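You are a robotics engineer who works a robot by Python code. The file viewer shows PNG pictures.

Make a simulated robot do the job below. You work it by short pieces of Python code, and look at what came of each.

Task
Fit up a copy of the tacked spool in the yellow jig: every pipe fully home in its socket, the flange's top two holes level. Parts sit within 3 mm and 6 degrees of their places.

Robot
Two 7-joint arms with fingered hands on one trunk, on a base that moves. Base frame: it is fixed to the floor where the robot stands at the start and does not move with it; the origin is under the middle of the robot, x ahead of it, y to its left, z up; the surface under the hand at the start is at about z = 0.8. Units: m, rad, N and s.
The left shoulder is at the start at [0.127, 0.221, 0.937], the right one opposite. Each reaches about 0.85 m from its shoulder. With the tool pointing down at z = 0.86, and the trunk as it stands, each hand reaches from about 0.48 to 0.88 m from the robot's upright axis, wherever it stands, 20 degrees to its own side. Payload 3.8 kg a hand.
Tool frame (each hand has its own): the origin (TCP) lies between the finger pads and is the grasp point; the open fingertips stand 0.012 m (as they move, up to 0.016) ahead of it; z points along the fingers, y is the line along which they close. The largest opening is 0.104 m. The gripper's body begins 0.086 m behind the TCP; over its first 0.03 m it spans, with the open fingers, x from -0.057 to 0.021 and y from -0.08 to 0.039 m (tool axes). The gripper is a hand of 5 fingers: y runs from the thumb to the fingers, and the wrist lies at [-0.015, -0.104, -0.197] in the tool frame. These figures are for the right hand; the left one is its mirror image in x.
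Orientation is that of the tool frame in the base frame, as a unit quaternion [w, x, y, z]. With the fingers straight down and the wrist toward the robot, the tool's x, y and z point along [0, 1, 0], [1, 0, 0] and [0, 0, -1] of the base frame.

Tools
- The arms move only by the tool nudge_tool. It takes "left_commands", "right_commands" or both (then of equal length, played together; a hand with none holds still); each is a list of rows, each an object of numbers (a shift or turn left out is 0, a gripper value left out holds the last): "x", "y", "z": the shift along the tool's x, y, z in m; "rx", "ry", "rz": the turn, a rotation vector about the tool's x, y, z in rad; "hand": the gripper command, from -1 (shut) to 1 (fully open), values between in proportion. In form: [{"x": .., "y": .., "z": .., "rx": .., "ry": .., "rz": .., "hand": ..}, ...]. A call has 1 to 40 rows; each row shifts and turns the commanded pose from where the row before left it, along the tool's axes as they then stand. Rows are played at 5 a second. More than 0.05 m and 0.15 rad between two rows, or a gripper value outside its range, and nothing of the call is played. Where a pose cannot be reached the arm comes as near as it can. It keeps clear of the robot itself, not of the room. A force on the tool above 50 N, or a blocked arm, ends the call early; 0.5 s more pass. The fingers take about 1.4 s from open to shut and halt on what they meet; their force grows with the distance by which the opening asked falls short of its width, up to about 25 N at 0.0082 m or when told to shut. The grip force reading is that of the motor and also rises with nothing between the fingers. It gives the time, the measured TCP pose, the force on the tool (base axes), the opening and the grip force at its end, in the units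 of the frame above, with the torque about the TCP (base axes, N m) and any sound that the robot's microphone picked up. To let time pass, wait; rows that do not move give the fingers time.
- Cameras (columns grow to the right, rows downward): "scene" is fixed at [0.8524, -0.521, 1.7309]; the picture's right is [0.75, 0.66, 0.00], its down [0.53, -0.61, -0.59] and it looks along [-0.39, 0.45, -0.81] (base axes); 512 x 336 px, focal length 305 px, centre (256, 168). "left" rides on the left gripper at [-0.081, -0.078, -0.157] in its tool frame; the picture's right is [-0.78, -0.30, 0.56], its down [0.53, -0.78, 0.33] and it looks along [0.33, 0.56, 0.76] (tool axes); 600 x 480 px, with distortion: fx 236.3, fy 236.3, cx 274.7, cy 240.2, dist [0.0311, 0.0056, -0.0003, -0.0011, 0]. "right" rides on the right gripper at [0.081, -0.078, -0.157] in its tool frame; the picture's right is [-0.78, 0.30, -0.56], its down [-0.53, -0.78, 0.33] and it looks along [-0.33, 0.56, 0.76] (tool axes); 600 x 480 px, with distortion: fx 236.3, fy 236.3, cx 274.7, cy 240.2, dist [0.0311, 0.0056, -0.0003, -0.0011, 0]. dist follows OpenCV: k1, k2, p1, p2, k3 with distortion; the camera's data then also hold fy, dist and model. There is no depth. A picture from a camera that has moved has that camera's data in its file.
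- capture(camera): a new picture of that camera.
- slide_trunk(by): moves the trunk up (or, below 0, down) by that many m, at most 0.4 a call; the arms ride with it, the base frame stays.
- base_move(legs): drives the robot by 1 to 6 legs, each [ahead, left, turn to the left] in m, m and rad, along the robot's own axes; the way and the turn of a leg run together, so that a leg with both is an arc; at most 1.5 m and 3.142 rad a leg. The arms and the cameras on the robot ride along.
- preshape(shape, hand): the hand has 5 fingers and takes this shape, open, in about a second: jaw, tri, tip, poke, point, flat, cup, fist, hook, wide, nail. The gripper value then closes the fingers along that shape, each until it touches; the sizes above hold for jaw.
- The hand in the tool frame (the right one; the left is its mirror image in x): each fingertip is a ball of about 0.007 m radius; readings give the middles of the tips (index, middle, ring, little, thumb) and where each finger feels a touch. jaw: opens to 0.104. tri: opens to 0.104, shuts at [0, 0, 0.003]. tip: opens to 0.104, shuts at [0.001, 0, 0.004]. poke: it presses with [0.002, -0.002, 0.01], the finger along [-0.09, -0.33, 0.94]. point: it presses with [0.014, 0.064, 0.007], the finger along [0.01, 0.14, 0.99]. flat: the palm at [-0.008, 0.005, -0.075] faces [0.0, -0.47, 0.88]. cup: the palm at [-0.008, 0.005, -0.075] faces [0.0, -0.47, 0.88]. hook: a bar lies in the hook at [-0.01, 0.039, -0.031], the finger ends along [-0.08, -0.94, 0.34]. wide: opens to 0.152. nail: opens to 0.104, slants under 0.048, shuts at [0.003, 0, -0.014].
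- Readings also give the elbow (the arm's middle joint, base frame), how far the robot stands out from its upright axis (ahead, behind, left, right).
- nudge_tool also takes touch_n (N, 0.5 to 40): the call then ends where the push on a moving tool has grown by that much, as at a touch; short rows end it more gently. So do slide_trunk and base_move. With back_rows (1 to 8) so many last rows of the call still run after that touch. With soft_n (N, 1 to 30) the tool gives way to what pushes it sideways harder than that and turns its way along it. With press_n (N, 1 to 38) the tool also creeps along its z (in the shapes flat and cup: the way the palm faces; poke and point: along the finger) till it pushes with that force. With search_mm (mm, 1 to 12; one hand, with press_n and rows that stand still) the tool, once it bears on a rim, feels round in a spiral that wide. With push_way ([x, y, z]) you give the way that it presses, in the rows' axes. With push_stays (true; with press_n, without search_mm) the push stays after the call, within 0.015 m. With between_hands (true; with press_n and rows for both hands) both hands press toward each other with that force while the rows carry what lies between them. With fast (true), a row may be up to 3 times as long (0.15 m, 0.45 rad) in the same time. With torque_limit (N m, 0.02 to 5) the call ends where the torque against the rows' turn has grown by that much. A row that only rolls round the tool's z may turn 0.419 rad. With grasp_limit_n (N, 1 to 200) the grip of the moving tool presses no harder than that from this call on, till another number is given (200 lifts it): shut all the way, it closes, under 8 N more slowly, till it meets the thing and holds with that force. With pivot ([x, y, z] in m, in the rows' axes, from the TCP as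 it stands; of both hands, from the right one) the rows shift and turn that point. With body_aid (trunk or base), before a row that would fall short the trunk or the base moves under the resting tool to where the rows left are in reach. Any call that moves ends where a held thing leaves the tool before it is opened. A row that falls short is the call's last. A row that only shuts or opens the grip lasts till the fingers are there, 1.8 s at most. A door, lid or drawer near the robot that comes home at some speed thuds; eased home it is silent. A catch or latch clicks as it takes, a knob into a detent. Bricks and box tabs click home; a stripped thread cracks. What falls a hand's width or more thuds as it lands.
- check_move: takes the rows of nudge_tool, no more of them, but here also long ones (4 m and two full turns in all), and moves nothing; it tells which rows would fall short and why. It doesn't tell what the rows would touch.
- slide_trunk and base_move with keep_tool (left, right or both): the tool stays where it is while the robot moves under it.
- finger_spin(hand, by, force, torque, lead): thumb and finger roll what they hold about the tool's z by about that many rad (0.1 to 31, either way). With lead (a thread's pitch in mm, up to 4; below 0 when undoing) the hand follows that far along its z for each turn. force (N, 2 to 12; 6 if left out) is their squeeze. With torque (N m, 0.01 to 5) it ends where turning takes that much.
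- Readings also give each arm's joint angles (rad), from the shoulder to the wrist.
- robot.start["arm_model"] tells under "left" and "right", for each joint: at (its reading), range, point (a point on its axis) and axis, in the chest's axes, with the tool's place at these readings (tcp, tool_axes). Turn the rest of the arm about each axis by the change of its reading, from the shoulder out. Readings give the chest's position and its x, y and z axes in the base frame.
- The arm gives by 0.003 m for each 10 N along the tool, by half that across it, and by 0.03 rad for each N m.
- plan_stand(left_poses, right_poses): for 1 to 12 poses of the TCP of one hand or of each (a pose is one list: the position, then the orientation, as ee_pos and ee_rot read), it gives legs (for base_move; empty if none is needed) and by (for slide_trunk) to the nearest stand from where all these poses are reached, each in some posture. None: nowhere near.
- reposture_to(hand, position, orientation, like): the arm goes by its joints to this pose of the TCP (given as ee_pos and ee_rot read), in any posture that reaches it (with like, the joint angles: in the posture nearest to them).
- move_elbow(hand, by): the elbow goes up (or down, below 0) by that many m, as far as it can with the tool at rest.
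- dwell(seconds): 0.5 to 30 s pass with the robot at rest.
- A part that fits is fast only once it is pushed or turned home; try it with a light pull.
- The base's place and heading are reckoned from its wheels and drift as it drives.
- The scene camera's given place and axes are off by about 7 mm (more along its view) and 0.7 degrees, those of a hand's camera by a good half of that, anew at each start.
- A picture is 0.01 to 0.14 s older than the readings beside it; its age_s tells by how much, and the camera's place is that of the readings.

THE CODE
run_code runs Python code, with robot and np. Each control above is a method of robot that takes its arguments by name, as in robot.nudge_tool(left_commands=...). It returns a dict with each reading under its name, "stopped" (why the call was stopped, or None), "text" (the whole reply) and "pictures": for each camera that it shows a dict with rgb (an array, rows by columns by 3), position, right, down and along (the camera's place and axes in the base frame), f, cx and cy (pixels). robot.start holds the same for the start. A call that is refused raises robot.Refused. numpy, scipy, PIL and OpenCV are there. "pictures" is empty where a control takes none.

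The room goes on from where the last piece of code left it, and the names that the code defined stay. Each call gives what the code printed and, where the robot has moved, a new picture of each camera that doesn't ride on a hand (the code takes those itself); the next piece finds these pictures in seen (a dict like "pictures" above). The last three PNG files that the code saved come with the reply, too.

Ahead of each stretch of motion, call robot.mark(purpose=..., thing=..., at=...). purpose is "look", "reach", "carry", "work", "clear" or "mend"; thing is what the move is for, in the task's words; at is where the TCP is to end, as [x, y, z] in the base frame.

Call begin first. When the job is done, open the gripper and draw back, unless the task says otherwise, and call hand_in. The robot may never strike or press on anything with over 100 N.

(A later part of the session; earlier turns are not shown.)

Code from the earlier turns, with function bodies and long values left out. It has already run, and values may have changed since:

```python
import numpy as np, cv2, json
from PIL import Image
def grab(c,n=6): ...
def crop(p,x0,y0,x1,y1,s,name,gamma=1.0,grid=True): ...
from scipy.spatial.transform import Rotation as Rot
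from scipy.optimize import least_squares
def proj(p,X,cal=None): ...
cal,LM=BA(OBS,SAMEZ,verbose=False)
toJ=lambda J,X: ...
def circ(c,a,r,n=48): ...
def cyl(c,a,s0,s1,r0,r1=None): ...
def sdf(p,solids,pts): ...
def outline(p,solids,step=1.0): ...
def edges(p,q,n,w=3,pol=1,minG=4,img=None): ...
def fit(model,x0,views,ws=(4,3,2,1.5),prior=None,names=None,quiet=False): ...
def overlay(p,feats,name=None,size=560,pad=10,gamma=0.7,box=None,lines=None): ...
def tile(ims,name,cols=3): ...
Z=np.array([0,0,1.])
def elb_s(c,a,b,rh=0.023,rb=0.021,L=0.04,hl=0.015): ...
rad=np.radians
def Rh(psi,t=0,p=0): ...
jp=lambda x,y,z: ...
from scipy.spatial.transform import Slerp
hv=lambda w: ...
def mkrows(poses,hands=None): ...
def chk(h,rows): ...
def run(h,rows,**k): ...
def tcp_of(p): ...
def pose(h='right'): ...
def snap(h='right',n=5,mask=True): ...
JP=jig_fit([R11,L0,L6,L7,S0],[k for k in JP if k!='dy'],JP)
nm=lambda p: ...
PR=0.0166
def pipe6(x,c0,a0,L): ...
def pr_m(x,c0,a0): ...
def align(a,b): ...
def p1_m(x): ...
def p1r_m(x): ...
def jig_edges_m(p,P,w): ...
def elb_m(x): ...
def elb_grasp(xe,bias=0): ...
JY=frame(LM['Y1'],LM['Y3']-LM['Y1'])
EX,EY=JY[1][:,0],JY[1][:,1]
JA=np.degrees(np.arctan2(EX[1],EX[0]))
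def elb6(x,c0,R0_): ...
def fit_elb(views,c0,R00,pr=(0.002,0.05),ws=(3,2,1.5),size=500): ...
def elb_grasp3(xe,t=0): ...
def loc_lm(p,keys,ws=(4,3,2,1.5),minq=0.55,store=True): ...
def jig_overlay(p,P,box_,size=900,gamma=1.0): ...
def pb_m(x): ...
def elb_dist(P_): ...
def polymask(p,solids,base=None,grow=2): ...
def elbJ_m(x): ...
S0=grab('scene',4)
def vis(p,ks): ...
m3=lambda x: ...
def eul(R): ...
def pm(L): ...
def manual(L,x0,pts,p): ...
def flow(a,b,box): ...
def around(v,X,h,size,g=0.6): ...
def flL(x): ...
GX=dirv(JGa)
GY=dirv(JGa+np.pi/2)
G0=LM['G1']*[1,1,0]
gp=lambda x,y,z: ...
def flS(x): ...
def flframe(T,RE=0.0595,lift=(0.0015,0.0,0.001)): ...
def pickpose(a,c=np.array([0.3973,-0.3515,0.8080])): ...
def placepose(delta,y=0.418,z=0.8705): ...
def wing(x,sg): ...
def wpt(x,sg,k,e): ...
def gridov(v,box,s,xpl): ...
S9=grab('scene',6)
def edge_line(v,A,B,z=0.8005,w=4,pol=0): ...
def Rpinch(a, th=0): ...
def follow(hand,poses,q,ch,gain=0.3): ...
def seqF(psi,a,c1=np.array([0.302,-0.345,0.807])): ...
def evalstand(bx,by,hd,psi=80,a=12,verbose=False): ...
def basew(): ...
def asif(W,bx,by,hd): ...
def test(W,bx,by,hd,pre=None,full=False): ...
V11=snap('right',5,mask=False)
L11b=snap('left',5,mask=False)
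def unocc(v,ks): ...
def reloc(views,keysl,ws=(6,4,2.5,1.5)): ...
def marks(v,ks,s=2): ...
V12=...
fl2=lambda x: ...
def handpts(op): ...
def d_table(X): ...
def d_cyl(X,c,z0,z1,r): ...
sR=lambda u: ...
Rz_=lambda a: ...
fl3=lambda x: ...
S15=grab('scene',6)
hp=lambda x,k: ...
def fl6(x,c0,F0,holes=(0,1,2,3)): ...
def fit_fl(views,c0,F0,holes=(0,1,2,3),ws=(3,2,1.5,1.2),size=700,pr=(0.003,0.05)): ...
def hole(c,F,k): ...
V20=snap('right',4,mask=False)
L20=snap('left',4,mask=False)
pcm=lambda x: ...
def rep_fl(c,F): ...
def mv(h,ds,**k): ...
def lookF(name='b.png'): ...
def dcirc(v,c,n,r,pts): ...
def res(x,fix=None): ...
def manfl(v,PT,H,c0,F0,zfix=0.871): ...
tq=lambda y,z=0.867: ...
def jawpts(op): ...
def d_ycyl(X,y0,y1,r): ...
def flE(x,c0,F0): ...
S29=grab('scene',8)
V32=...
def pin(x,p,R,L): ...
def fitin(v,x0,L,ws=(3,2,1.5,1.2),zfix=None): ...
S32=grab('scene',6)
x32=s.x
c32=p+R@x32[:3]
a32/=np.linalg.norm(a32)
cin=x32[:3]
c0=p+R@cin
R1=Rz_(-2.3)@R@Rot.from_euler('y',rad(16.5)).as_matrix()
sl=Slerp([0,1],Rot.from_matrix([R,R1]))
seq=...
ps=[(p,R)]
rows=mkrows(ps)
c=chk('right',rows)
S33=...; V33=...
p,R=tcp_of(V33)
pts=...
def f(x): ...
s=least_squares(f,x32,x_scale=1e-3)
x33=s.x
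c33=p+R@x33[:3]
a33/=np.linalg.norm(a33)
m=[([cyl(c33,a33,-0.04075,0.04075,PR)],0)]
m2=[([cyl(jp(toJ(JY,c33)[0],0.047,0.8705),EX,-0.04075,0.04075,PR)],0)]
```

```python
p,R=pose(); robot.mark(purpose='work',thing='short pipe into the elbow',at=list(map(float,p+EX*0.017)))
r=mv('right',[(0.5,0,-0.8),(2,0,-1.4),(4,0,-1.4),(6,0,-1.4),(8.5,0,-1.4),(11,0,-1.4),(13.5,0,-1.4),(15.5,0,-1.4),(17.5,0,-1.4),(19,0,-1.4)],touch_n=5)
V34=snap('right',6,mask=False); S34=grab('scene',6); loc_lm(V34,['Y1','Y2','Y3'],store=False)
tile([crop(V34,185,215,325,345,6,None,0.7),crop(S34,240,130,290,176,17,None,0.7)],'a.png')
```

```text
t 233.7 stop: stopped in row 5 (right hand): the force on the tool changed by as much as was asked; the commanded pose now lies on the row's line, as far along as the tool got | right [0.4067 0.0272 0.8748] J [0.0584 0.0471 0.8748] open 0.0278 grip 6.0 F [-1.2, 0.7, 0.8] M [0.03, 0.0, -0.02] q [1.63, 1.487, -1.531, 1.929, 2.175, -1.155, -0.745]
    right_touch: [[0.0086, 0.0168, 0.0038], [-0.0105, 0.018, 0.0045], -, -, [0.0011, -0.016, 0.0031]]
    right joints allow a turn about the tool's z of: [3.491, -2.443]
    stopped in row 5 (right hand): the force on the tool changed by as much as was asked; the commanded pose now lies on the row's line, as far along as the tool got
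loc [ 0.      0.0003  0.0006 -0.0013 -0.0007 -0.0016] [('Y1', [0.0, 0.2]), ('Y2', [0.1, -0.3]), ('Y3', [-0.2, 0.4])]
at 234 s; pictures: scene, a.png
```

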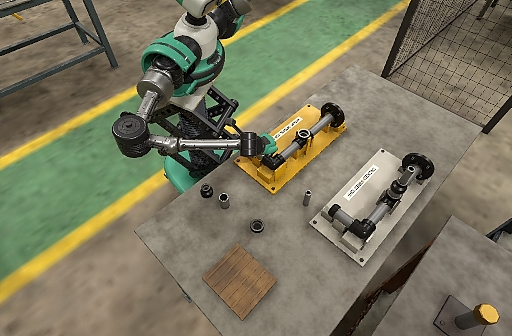

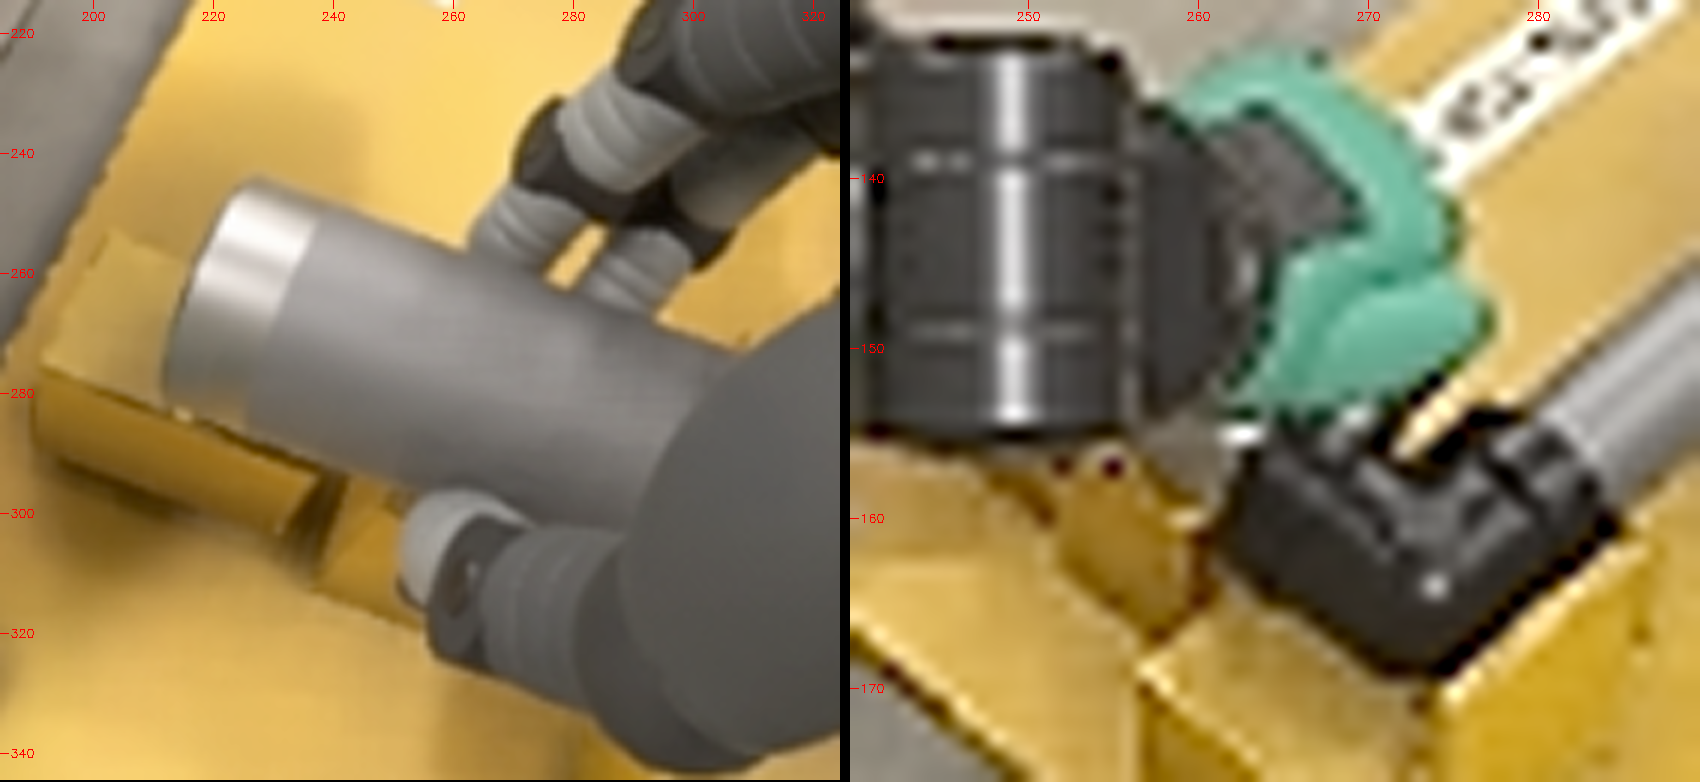

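```python
V34=snap('right',10,mask=False); loc_lm(V34,['Y1','Y2','Y3'],store=False)
crop(V34,200,225,320,325,9,'b.png',0.7)
Image.fromarray(V34['rgb']).save('r.png')
Lx=snap('left',4,mask=False); print(proj(Lx,jp(0.097,0.047,0.87)))
```

```text
loc [ 0.      0.0003  0.0006 -0.0012 -0.0007 -0.0016] [('Y1', [0.0, 0.2]), ('Y2', [0.1, -0.3]), ('Y3', [-0.2, 0.4])]
[685.973  257.7279]
at 234 s; pictures: b.png, r.png
```

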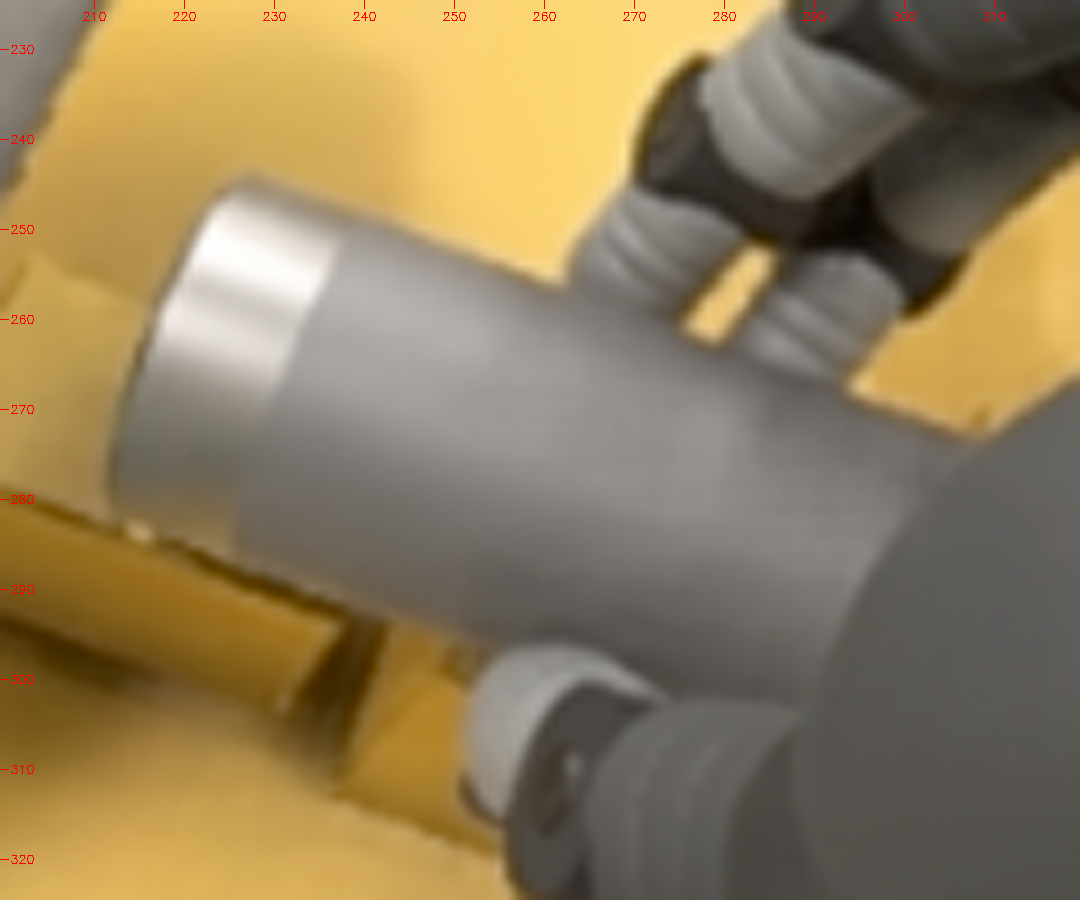

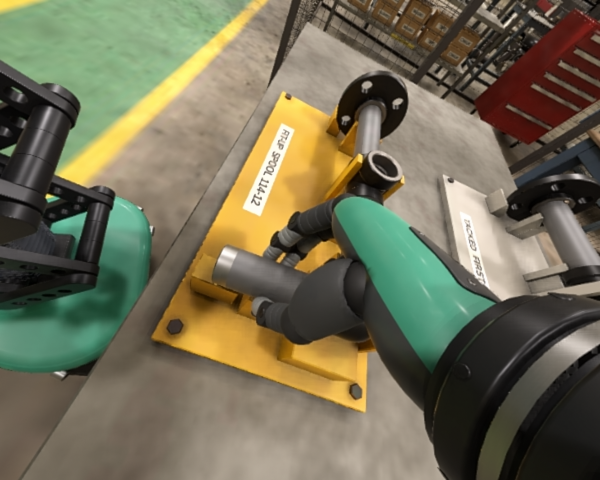

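```python
def satimg(v):
    a=v['rgb'].astype(float); return (a[...,0]-a[...,2])
def satedges(v,segs,w=2.5):
    out=[]
    for a,b in segs:
        a=np.array(a,float); b=np.array(b,float); q=np.linspace(a,b,int(np.linalg.norm(b-a))); t=(b-a)/np.linalg.norm(b-a); n=np.tile([-t[1],t[0]],(len(q),1))
        out.append(edges(v,q,n,w,0,minG=3,img=satimg(v)))
    return np.concatenate(out)
Eg=satedges(V34,[((238,248),(261,256.5)),((295,268.5),(307,273)),((240,292),(250,295.5)),((227,287),(236,290.5)),((221,249),(215,263)),((215,263),(212,276))])
def pj(x): return [cyl(jp(x[0],x[1],x[2]),EX+EY*x[3]+Z*x[4],-0.04075,0.04075,PR)]
for name,mask_ in (('seated',[0]),('yz',[0,1,2]),('tilt',[0,1,2,4]),('yaw',[0,1,2,3])):
    x0=np.array([0.054,0.0469,0.8705,0,0])
    def full(y): x=x0.copy(); x[mask_]=y; return x
    s=least_squares(lambda y:sdf(V34,pj(full(y)),Eg),x0[mask_],x_scale=1e-3,loss='soft_l1',f_scale=0.3); print(name,full(s.x),np.sqrt(np.mean(s.fun**2)).round(2))
x0=np.array([0.054,0.0469,0.8705,0,0]); 
b=jig_overlay(V34,JP,(180,225,330,375),size=900,gamma=0.7); sc=900/150
for u in outline(V34,pj(x0),0.5)[0]: cv2.circle(b,(int((u[0]-180+.5)*sc),int((u[1]-225+.5)*sc)),1,(0,255,255),-1)
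Image.fromarray(b).save('a.png')
```

```text
seated [0.053  0.0469 0.8705 0.     0.    ] 0.92
yz [0.0527 0.0488 0.867  0.     0.    ] 0.86
tilt [0.0537 0.0485 0.8688 0.     0.0836] 0.19
yaw [0.0525 0.0489 0.868  0.0447 0.    ] 0.26
at 234 s; pictures: a.png
```

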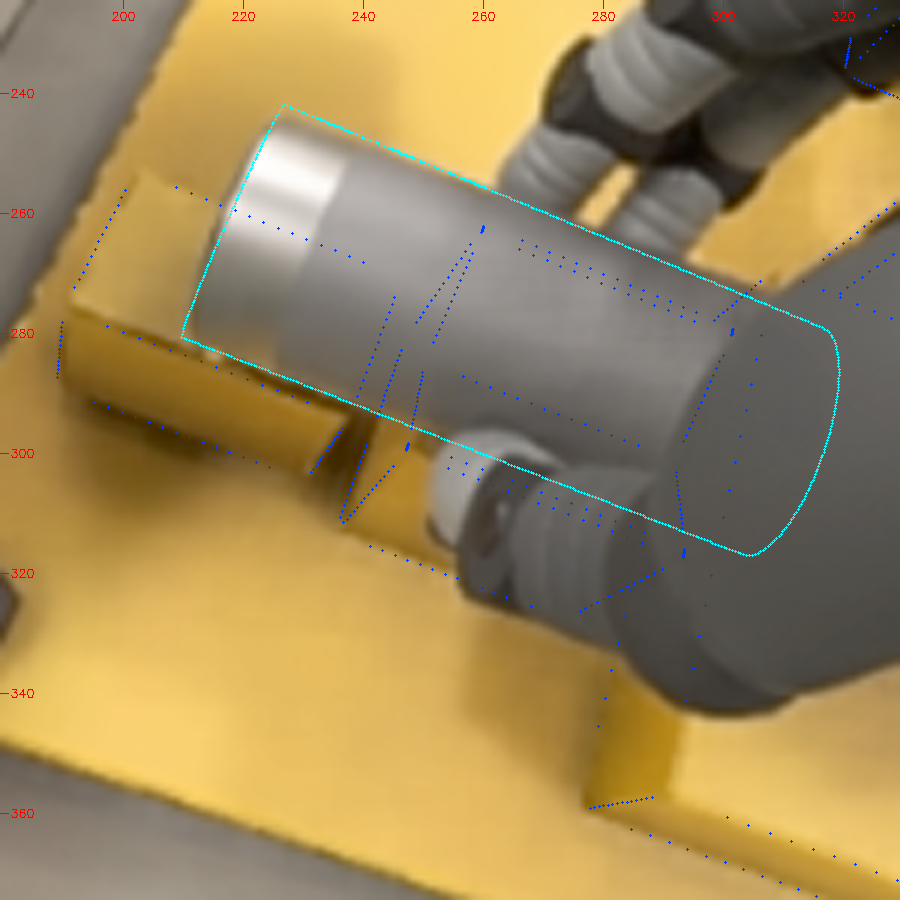

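```python
p,R=pose(); pv,_=tcp_of(V34); off=p-pv
robot.mark(purpose='mend',thing='short pipe, tilted in the fingers',at=list(map(float,jp(0.054,0.0469,0.873))))
tg=jp(0.054,0.0465,0.8735)+off; RT=Rh(JA+90,2,0)
sl=Slerp([0,1],Rot.from_matrix([R,RT])); p1=p-EX*0.001
ps=[(p,R),(p1,R),(p1,R)]+[(p1+(tg-p1)*u,sl(u).as_matrix()) for u in (0.3,0.7,1)]
rows=mkrows(ps,[None,hv(0.039),None,None,None]); rows[1]=dict(hand=hv(0.039))
r=run('right',rows)
V35=snap('right',8,mask=False); loc_lm(V35,['Y1','Y2','Y3'],store=False)
b=crop(V35,190,215,330,335,7,None,0.7)
for u in outline(V35,pj(np.array([0.0527,0.0469,0.8705,0,0])),0.5)[0]: cv2.circle(b,(int((u[0]-190+.5)*7),int((u[1]-215+.5)*7)),1,(0,255,255),-1)
Image.fromarray(b).save('a.png'); print(toJ(JY,tcp_of(V35)[0]))
```

```text
t 235.9 stop: None | right [0.4017 0.0268 0.8734] J [0.0535 0.0463 0.8734] open 0.0374 grip 0.1 F [-0.2, 1.0, -0.3] M [-0.01, -0.02, -0.01] q [1.625, 1.593, -1.511, 2.124, 1.984, -1.016, -0.754]
    right joints allow a turn about the tool's z of: [1.222, -2.793]
loc [-0.0001 -0.0003  0.001  -0.0006 -0.0004 -0.0003] [('Y1', [-0.0, -0.1]), ('Y2', [0.1, -0.2]), ('Y3', [-0.1, 0.5])]
[0.0542 0.0455 0.8725]
at 236 s; pictures: scene, a.png
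```

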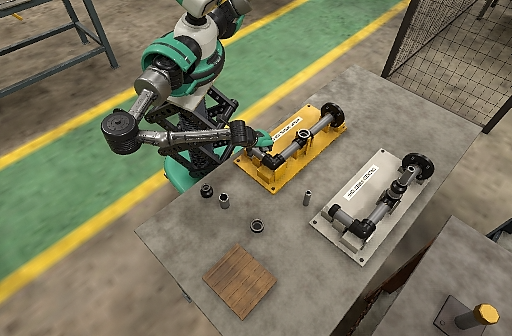

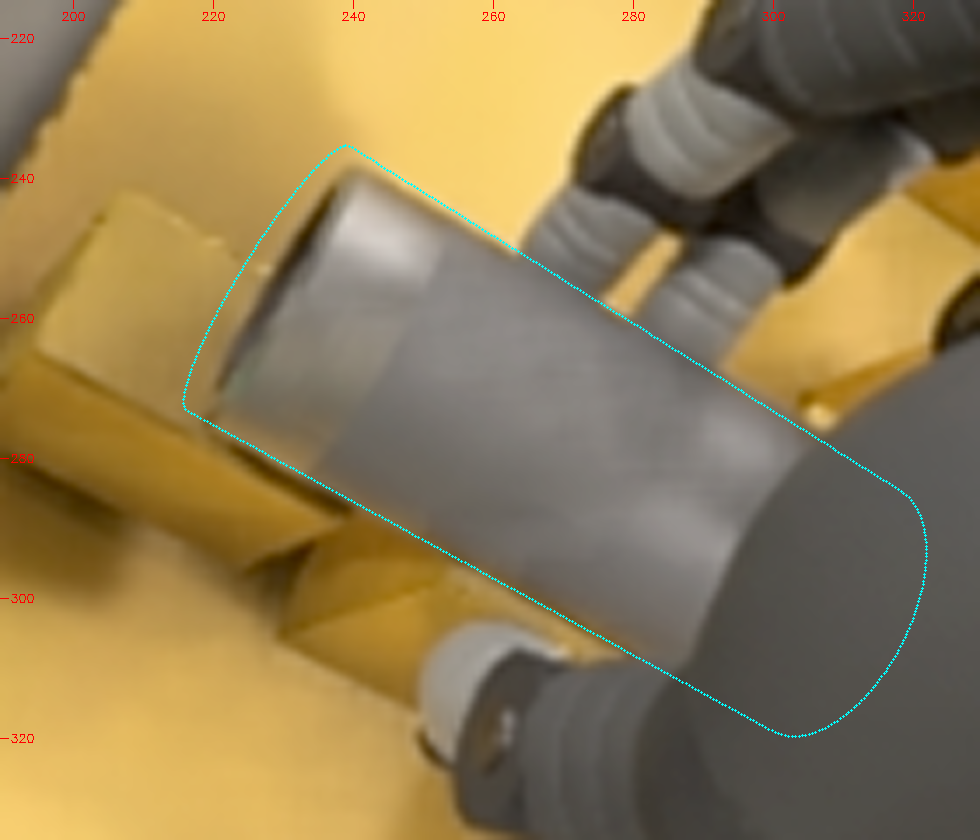

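```python
p,R=pose(); robot.mark(purpose='work',thing='short pipe into the elbow',at=list(map(float,p+EX*0.015)))
rows=mkrows([(p,R),(p+EY*0.0012+EX*0.0015,R)],[hv(0.034)])+[dict(hand=hv(0.0265))]
r=run('right',rows)
r=mv('right',[(1.5,0,-0.5),(3.5,0,-0.7),(5.5,0,-0.7),(8,0,-0.7),(10.5,0,-0.7),(13,0,-0.7),(15,0,-0.7),(17,0,-0.7)],touch_n=6)
V36=snap('right',8,mask=False); loc_lm(V36,['Y1','Y2','Y3'],store=False); S36=grab('scene',6)
b=crop(V36,190,215,330,335,6,None,0.7)
for u in outline(V36,pj(np.array([0.069,0.0469,0.8705,0,0])),0.5)[0]: cv2.circle(b,(int((u[0]-190+.5)*6),int((u[1]-215+.5)*6)),1,(0,255,255),-1)
tile([b,crop(S36,240,130,290,176,16,None,0.7)],'a.png')
```

```text
t 237.0 stop: None | right [0.404  0.0273 0.8723] J [0.0557 0.047  0.8723] open 0.0284 grip 13.6 F [-1.3, -0.7, -0.5] M [0.05, -0.01, 0.03] q [1.625, 1.587, -1.511, 2.119, 1.983, -1.014, -0.754]
    right_touch: [[0.0079, 0.0175, 0.0027], [-0.0073, 0.0173, 0.0034], -, -, [-0.0001, -0.0159, 0.0018]]
    right joints allow a turn about the tool's z of: [2.967, -2.793]
t 239.1 stop: None | right [0.4181 0.0271 0.8721] J [0.0698 0.0477 0.8721] open 0.0271 grip 5.4 F [-3.7, 0.0, 2.0] M [-0.04, 0.03, -0.01] q [1.62, 1.548, -1.504, 2.056, 1.997, -1.03, -0.777]
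    right_touch: [[0.0089, 0.0159, 0.0038], [-0.0099, 0.0168, 0.0041], -, -, [0.0013, -0.0169, 0.0041]]
    right joints allow a turn about the tool's z of: [3.142, -2.618]
loc [ 0.0002 -0.0004  0.001   0.0003  0.0002 -0.0003] [('Y1', [0.0, 0.0]), ('Y2', [0.1, -0.4]), ('Y3', [0.0, 0.2])]
at 239 s; pictures: scene, a.png
```

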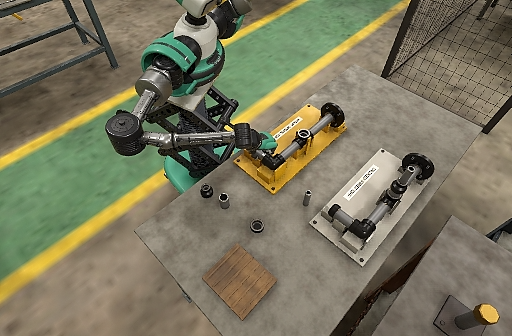

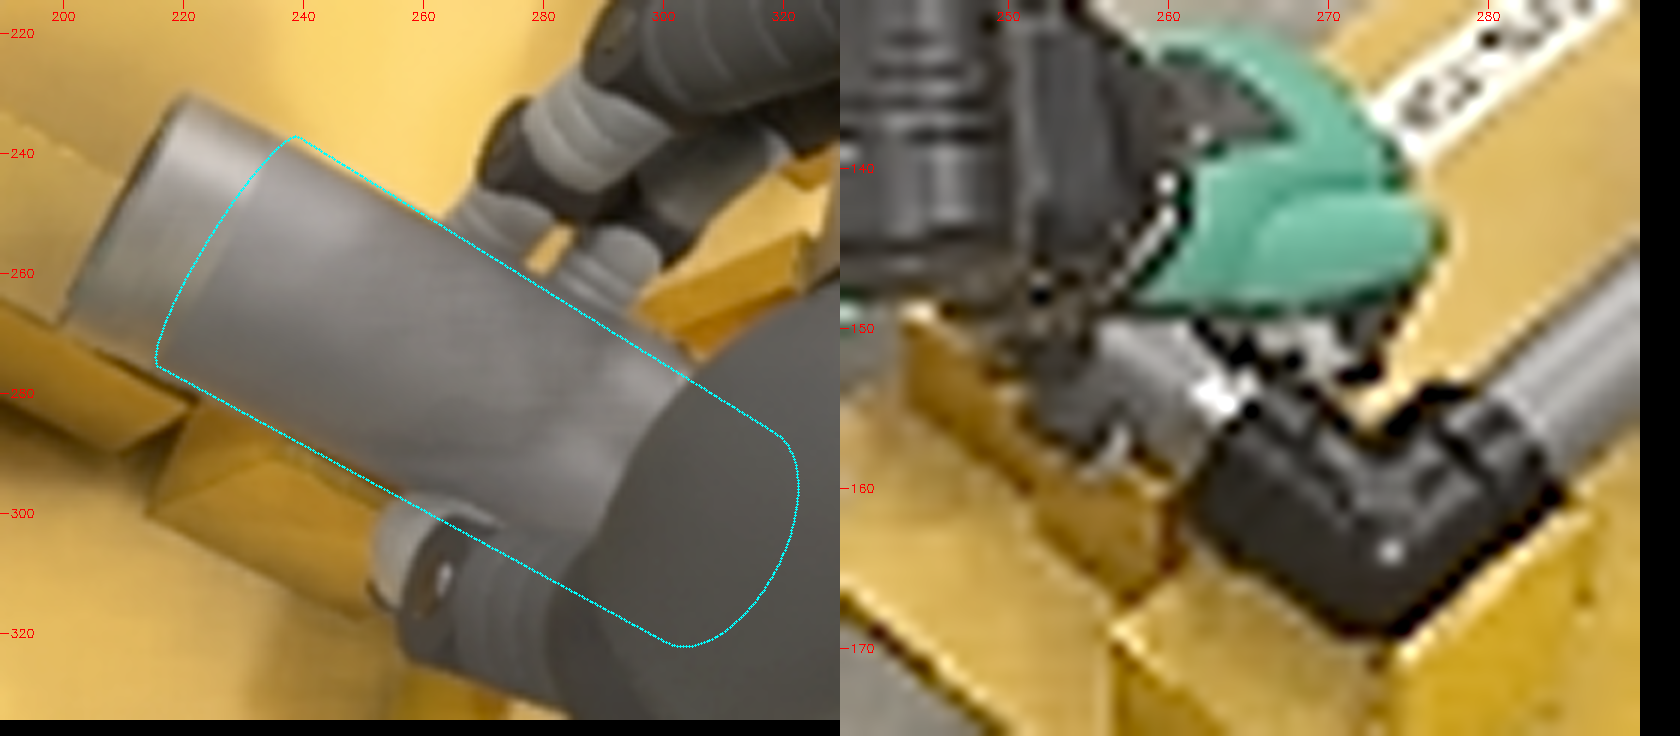

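```python
loc_lm(V12,unocc(V12,['Y1','Y2','G1','thin','nip','red']),store=False) 
ims=[]
for v,h in ((V11,42),(V20,50),(V12,35)):
    u=proj(v,jp(0.095,0.047,0.865)).astype(int); box=(u[0]-h,u[1]-h,u[0]+h,u[1]+h); sc=750/(2*h)
    b=jig_overlay(v,JP,box,size=750,gamma=0.6)
    for r_ in (0.0225,0.0174):
        for q in proj(v,circ(jp(0.0967,0.0469,0.8703),EX,r_,60)): cv2.circle(b,(int((q[0]-box[0]+.5)*sc),int((q[1]-box[1]+.5)*sc)),1,(0,255,255),-1)
    ims.append(b)
tile(ims[:2],'a.png'); Image.fromarray(ims[2]).save('b.png')
```

```text
loc [-0.0002  0.0005  0.0005 -0.0021 -0.0003 -0.0001] [('Y1', [0.1, 0.3]), ('Y2', [0.0, 0.1]), ('G1', [-0.1, -0.1]), ('nip', [-0.1, -0.1]), ('red', [-0.1, 0.0])]
Traceback (most recent call last):
  File "code175", line 6, in <module>
    b=jig_overlay(v,JP,box,size=750,gamma=0.6)
  File "code81", line 3, in jig_overlay
    A,T=jig_pts(P,14); o=toJ(JY,campose(p)[0]); v=visible(P,A,o); q=proj(p,frJ(JY,A[v]))
        ~~~~~~~^^^^^^
  File "code40", line 29, in jig_pts
    for V,E in jig(P):
               ~~~^^^
  File "code40", line 22, in jig
    S+=box(P.xc-P.tpw,P.xc+P.tpw,P.y2+P.th/2,P.y3-P.th/2,P.zp,P.zpad)
       ~~~^^^^^^^^^^^^^^^^^^^^^^^^^^^^^^^^^^^^^^^^^^^^^^^^^^^^^^^^^^^
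TypeError: 'tuple' object is not callable
at 239 s; pictures: none, as the robot has not moved
```

```python
import linecache
src=''.join(linecache.getlines('code40')); 
import ast
for node in ast.parse(src).body:
    if (isinstance(node,ast.FunctionDef) and node.name=='box') or (isinstance(node,ast.Assign) and getattr(node.targets[0],'id','')=='box'):
        exec(ast.get_source_segment(src,node),globals()); print(ast.get_source_segment(src,node))
ims=[]
for v,h_ in ((V11,42),(V20,50),(V12,35)):
    u_=proj(v,jp(0.095,0.047,0.865)).astype(int); bx_=(u_[0]-h_,u_[1]-h_,u_[0]+h_,u_[1]+h_); sc=750/(2*h_)
    b_=jig_overlay(v,JP,bx_,size=750,gamma=0.6)
    for r_ in (0.0225,0.0174):
        for q_ in proj(v,circ(jp(0.0967,0.0469,0.8703),EX,r_,60)): cv2.circle(b_,(int((q_[0]-bx_[0]+.5)*sc),int((q_[1]-bx_[1]+.5)*sc)),1,(0,255,255),-1)
    ims.append(b_)
tile(ims[:2],'a.png'); Image.fromarray(ims[2]).save('b.png')
```

```text
at 239 s; pictures: a.png, b.png
```

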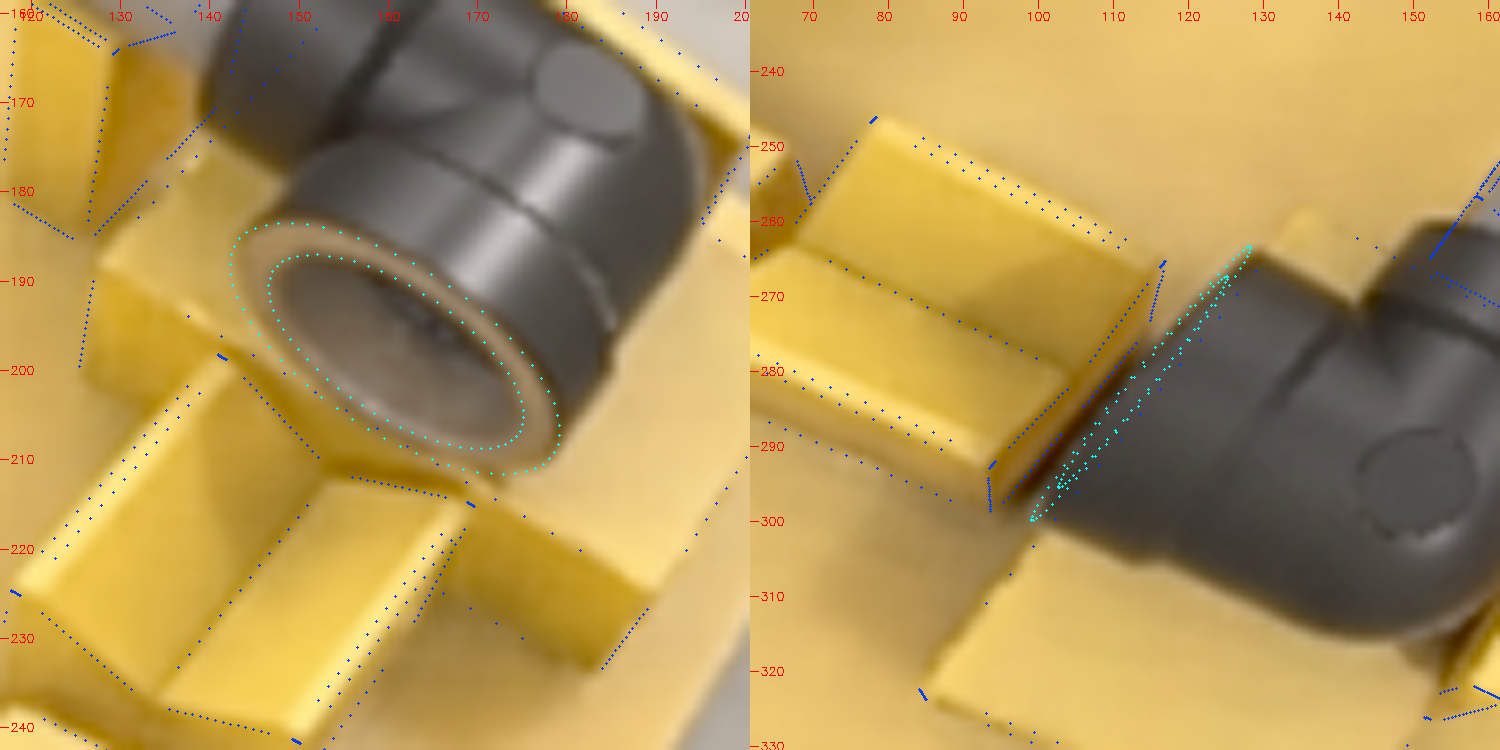

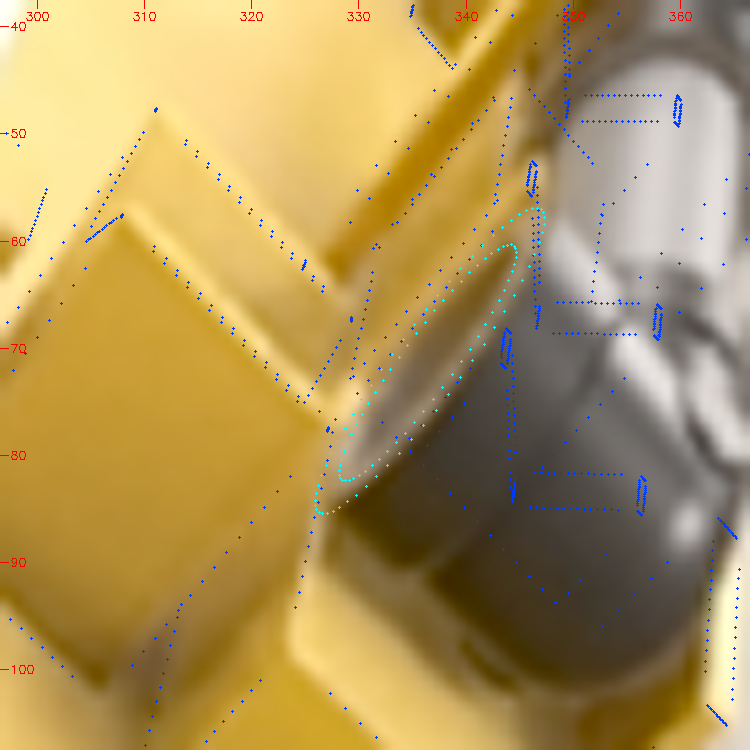

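```python
def fitA(v,segs,x00):
    Eg=satedges(v,segs)
    for name,mask_ in (('seated',[0]),('y',[0,1]),('z',[0,2]),('y+tilt',[0,1,4]),('z+tilt',[0,2,4]),('y+yaw',[0,1,3])):
        x0=np.array([x00,0.0469,0.8705,0,0])
        def full(y): x=x0.copy(); x[mask_]=y; return x
        s=least_squares(lambda y:sdf(v,pj(full(y)),Eg),x0[mask_],x_scale=1e-3,loss='soft_l1',f_scale=0.3); print('  ',name,full(s.x),np.sqrt(np.mean(s.fun**2)).round(2))
fitA(V35,[((243,240),(262,251.5)),((293,267.5),(306,276)),((240,286),(282,309.5)),((236,243),(222,265))],0.055)
fitA(V36,[((224,231.5),(261,251)),((296,268),(304,273)),((222,279),(250,293.5)),((216,234),(202,261))],0.055)
print(toJ(JY,tcp_of(V36)[0]))
S36=grab('scene',12); tile([crop(S36,250,144,280,170,28,None,0.6),crop(S29,250,144,280,170,28,None,0.6)],'a.png'); print(flow(S29,S36,(268,158,286,170)))
```

```text
seated [0.0559 0.0469 0.8705 0.     0.    ] 0.69
   y [0.0559 0.0469 0.8705 0.     0.    ] 0.69
   z [0.0559 0.0469 0.8705 0.     0.    ] 0.68
   y+tilt [0.0554 0.0471 0.8705 0.     0.0577] 0.52
   z+tilt [0.0553 0.0469 0.8711 0.     0.0602] 0.51
   y+yaw [0.056  0.0472 0.8705 0.031  0.    ] 0.58
   seated [0.0556 0.0469 0.8705 0.     0.    ] 1.52
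   y [0.0556 0.0467 0.8705 0.     0.    ] 1.52
   z [0.0557 0.0469 0.8699 0.     0.    ] 1.52
   y+tilt [0.0547 0.0476 0.8705 0.     0.1435] 0.29
   z+tilt [0.0547 0.0469 0.8722 0.     0.1537] 0.2
   y+yaw [0.0559 0.0479 0.8705 0.0838 0.    ] 0.32
[0.07   0.0476 0.8716]
[0.1121 0.0446]
at 239 s; pictures: a.png
```

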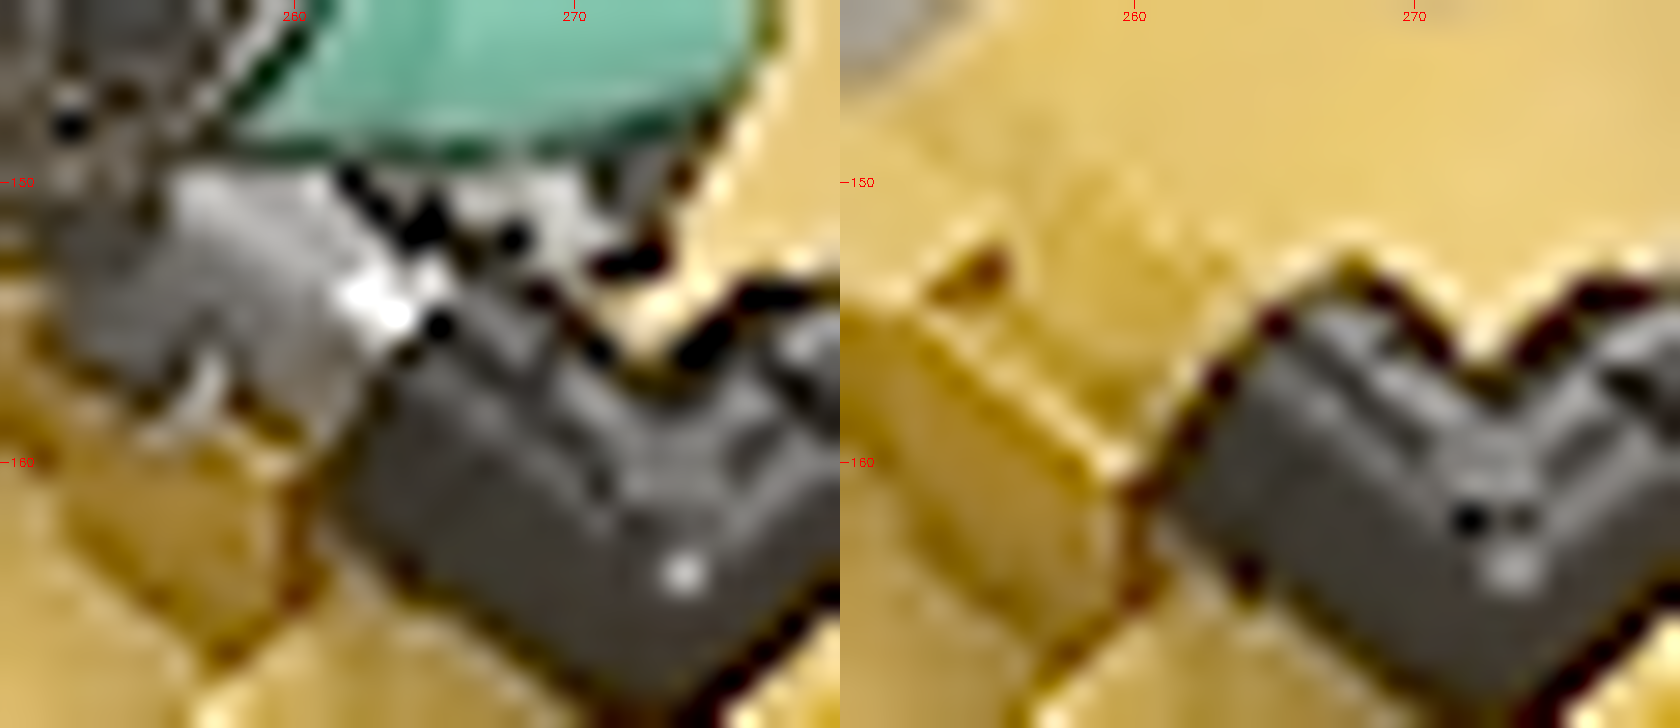

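```python
p,R=pose(); robot.mark(purpose='mend',thing='short pipe, lifted by the grip',at=list(map(float,jp(0.062,0.047,0.877))))
ps=[(p,R),(p-EX*0.002,R),(p-EX*0.004,R)]
rows=mkrows(ps)+[dict(hand=hv(0.038))]+mkrows([(p-EX*0.004,R),(p-EX*0.0065+Z*0.003,R),(p-EX*0.008+Z*0.0055-EY*0.0004,R)])
r=run('right',rows)
V37=snap('right',8,mask=False); loc_lm(V37,['Y1','Y2','Y3'],store=False)
b_=crop(V37,190,215,330,335,7,None,0.7)
for u_ in outline(V37,pj(np.array([0.053,0.0469,0.8705,0,0])),0.5)[0]: cv2.circle(b_,(int((u_[0]-190+.5)*7),int((u_[1]-215+.5)*7)),1,(0,255,255),-1)
Image.fromarray(b_).save('a.png'); print(toJ(JY,tcp_of(V37)[0]))
```

```text
t 241.2 stop: None | right [0.4131 0.0265 0.8774] J [0.0649 0.0467 0.8774] open 0.0388 grip 0.1 F [-0.4, 0.3, 0.3] M [0.02, -0.02, 0.02] q [1.623, 1.564, -1.492, 2.084, 1.993, -1.035, -0.759]
    right joints allow a turn about the tool's z of: [3.142, -2.793]
loc [-0.0002 -0.0005  0.0018 -0.0001 -0.0005 -0.    ] [('Y1', [-0.1, -0.1]), ('Y2', [0.0, -0.3]), ('Y3', [-0.0, 0.5])]
[0.0649 0.0472 0.8769]
at 241 s; pictures: scene, a.png
```

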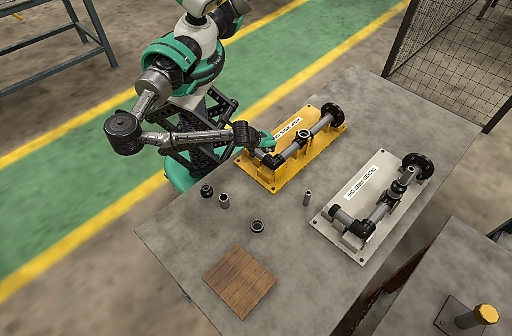

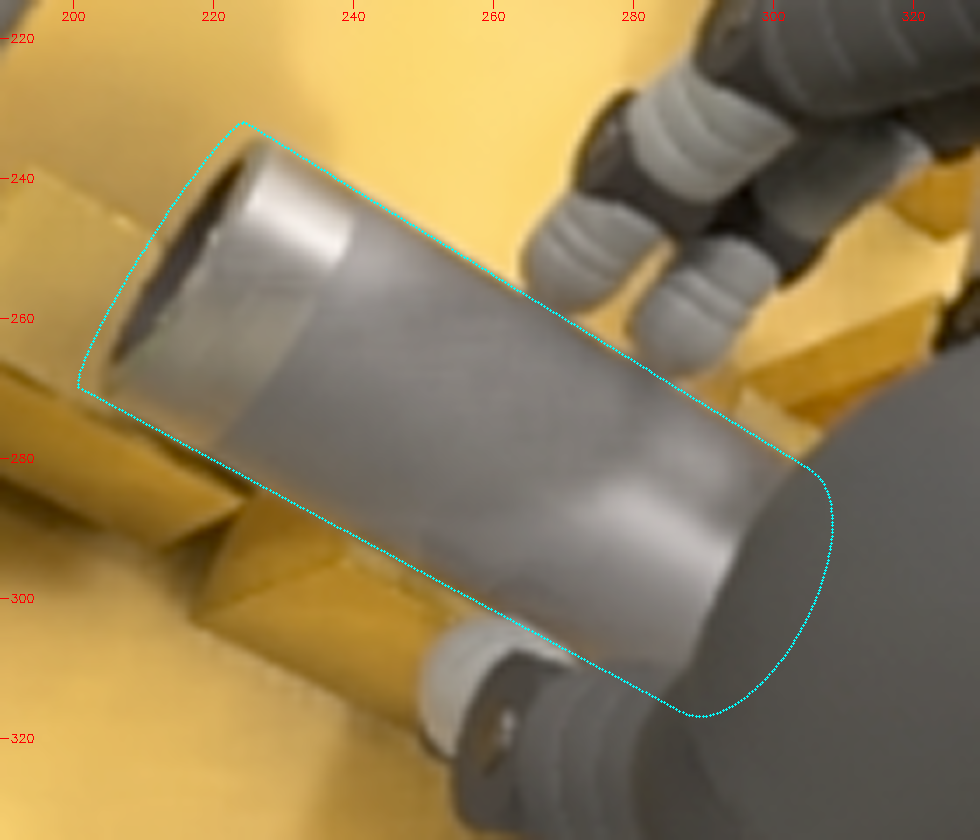

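```python
p,R=pose(); robot.mark(purpose='work',thing='short pipe into the elbow',at=list(map(float,p+EX*0.013)))
rows=mkrows([(p,R),(p-EX*0.0025,R)],[hv(0.035)])+[dict(hand=hv(0.026))]
r=run('right',rows)
r=mv('right',[(1.5,0,-0.6),(3.5,0,-0.8),(5.5,0,-0.8),(7.5,0,-0.8)],touch_n=5)
V38=snap('right',8,mask=False); loc_lm(V38,['Y1','Y2','Y3'],store=False); S38=grab('scene',6)
b_=crop(V38,190,215,330,335,6,None,0.7)
for u_ in outline(V38,pj(np.array([0.060,0.0469,0.8705,0,0])),0.5)[0]: cv2.circle(b_,(int((u_[0]-190+.5)*6),int((u_[1]-215+.5)*6)),1,(0,255,255),-1)
tile([b_,crop(S38,240,130,290,176,16,None,0.7)],'a.png')
```

```text
t 242.3 stop: None | right [0.4103 0.0272 0.8762] J [0.062  0.0473 0.8762] open 0.0291 grip 15.2 F [0.9, -1.2, -0.8] M [-0.01, 0.01, -0.02] q [1.621, 1.571, -1.492, 2.094, 1.991, -1.033, -0.756]
    right_touch: [[0.0083, 0.0171, 0.0041], [-0.0093, 0.0171, 0.004], -, -, [-0.0008, -0.016, 0.0028]]
    right joints allow a turn about the tool's z of: [3.142, -2.793]
t 243.7 stop: stopped in row 4 (right hand): the force on the tool changed by as much as was asked; the commanded pose now lies on the row's line, as far along as the tool got | right [0.4138 0.0278 0.8767] J [0.0655 0.0481 0.8767] open 0.0303 grip 11.4 F [-1.7, -0.3, 0.8] M [0.03, -0.02, -0.02] q [1.62, 1.564, -1.489, 2.084, 1.993, -1.035, -0.759]
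    right_touch: [[0.0086, 0.0155, 0.004], [-0.0084, 0.0156, 0.0041], -, -, [0.0006, -0.0168, 0.0023]]
    right joints allow a turn about the tool's z of: [3.142, -2.793]
    stopped in row 4 (right hand): the force on the tool changed by as much as was asked; the commanded pose now lies on the row's line, as far along as the tool got
loc [-0.0001 -0.0005  0.0019 -0.     -0.0004 -0.0002] [('Y1', [-0.0, -0.1]), ('Y2', [0.0, -0.4]), ('Y3', [-0.1, 0.4])]
at 244 s; pictures: scene, a.png
```

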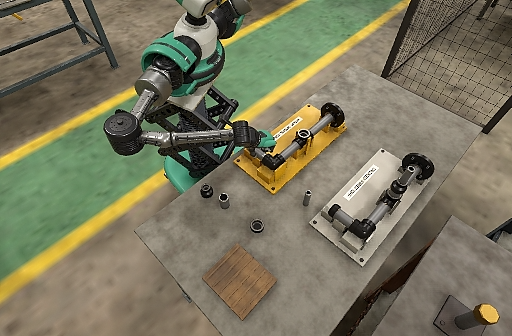

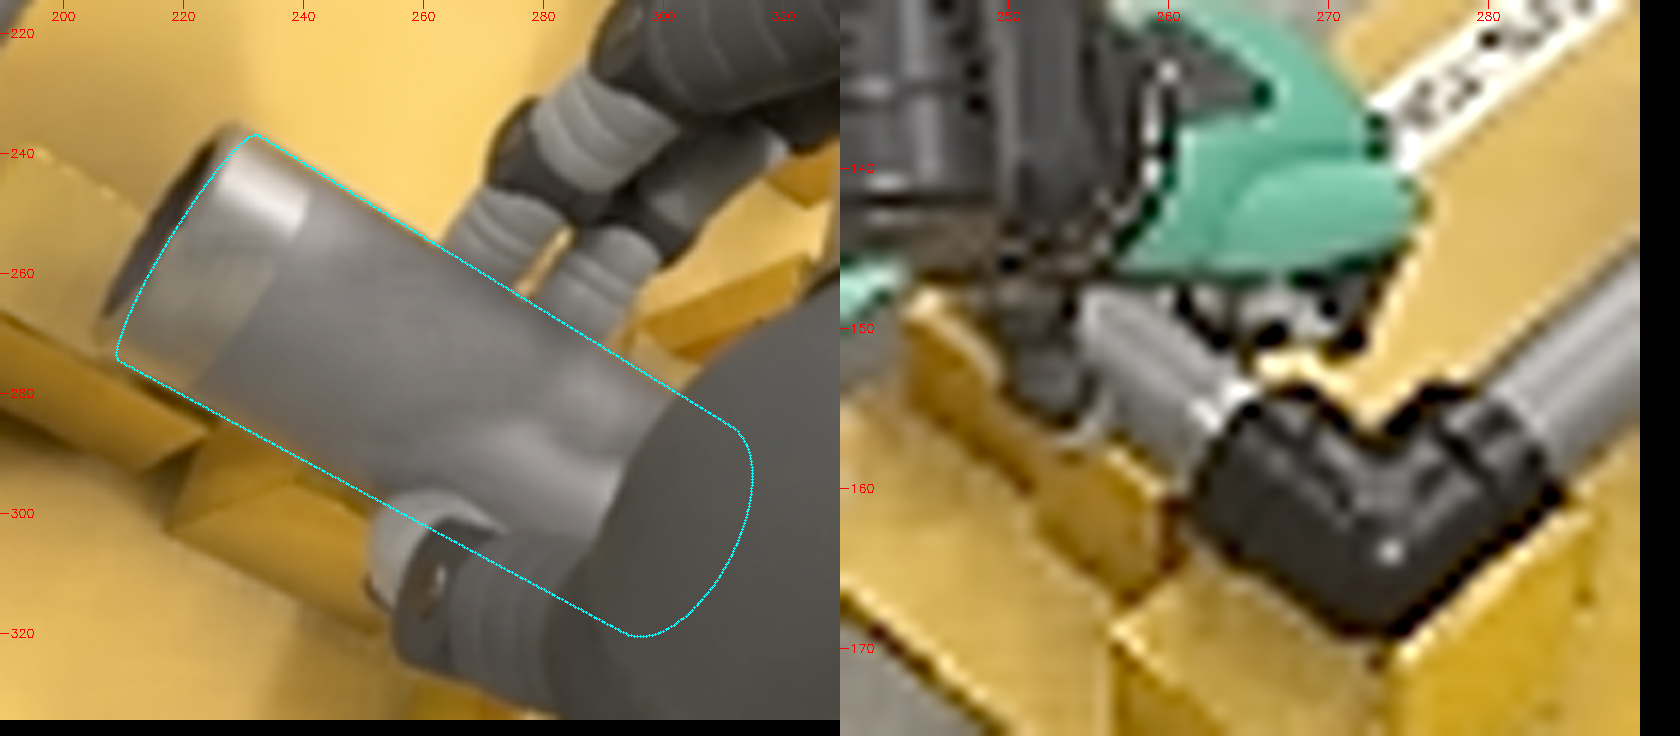

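```python
elbG=lambda x:[(elb_s(gp(x[0],x[1],0.8706),-GX,GY,0.0225,0.0205,0.0385,0.0149),1)]
print('G3 in G frame',(LM['G3']-G0)@GX,(LM['G3']-G0)@GY,'G2',(LM['G2']-G0)@GX)
vG=[nm(v) for v in (V11,V20,V12,L20,L11b)]
for v in vG+[S29]:
    try: print(v['cam'],end=' '); fit(elbG,[0.136,0.047],[v],ws=(2,1.5,1.2))
    except Exception as e: print('fail')
xg=fit(elbG,[0.136,0.047],vG,ws=(2,1.5,1.2))
print('mine'); 
S38=grab('scene',12); S38['mask']=np.zeros((336,512),bool); S38['mask'][140:158,250:272]=True
for S_ in (S0,S9,S15,S29,S38):
    w=dict(S_); w['mask']=S38['mask']; fit(lambda x:m3([x[0],x[1],0]),[0.1355,0.046],[w],ws=(1.5,1.2))
print('elbow flows',flow(S9,S15,(264,157,286,171)),flow(S15,S29,(264,157,286,171)),flow(S29,S38,(264,157,286,171)),'A hub',flow(S29,S38,(261,159,270,167)))
print('px per mm x,y,z',[np.round(proj(S29,jp(0.11,0.047,0.87)+d*0.001)-proj(S29,jp(0.11,0.047,0.87)),3) for d in (EX,EY,Z)])
tile([overlay(v,elbG(xg),size=400) for v in vG[:4]],'a.png',4)
```

```text
G3 in G frame -0.0001163575788129196 0.4326824466977056 G2 0.1822745611049984
right [0.1367 0.0466] med res 0.19 93
right [0.137  0.0467] med res 0.23 94
right [0.1392 0.0506] med res 0.42 51
left [0.1364 0.0471] med res 0.3 120
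left [0.1343 0.0479] med res 0.29 42
scene [0.136  0.0472] med res 0.11 79
[0.1365 0.0469] med res 0.3 396
mine
[0.1338 0.0499] med res 0.29 30
[0.1341 0.0457] med res 0.18 55
[0.1342 0.0458] med res 0.23 55
[0.134  0.0458] med res 0.21 56
[0.1349 0.0465] med res 0.2 58
elbow flows [-0.0087 -0.0069] [-0.0071  0.016 ] [0.0674 0.014 ] A hub [0.01 0.01]
px per mm x,y,z [array([0.203, 0.155]), array([ 0.19 , -0.155]), array([ 0.011, -0.171])]
at 244 s; pictures: a.png
```

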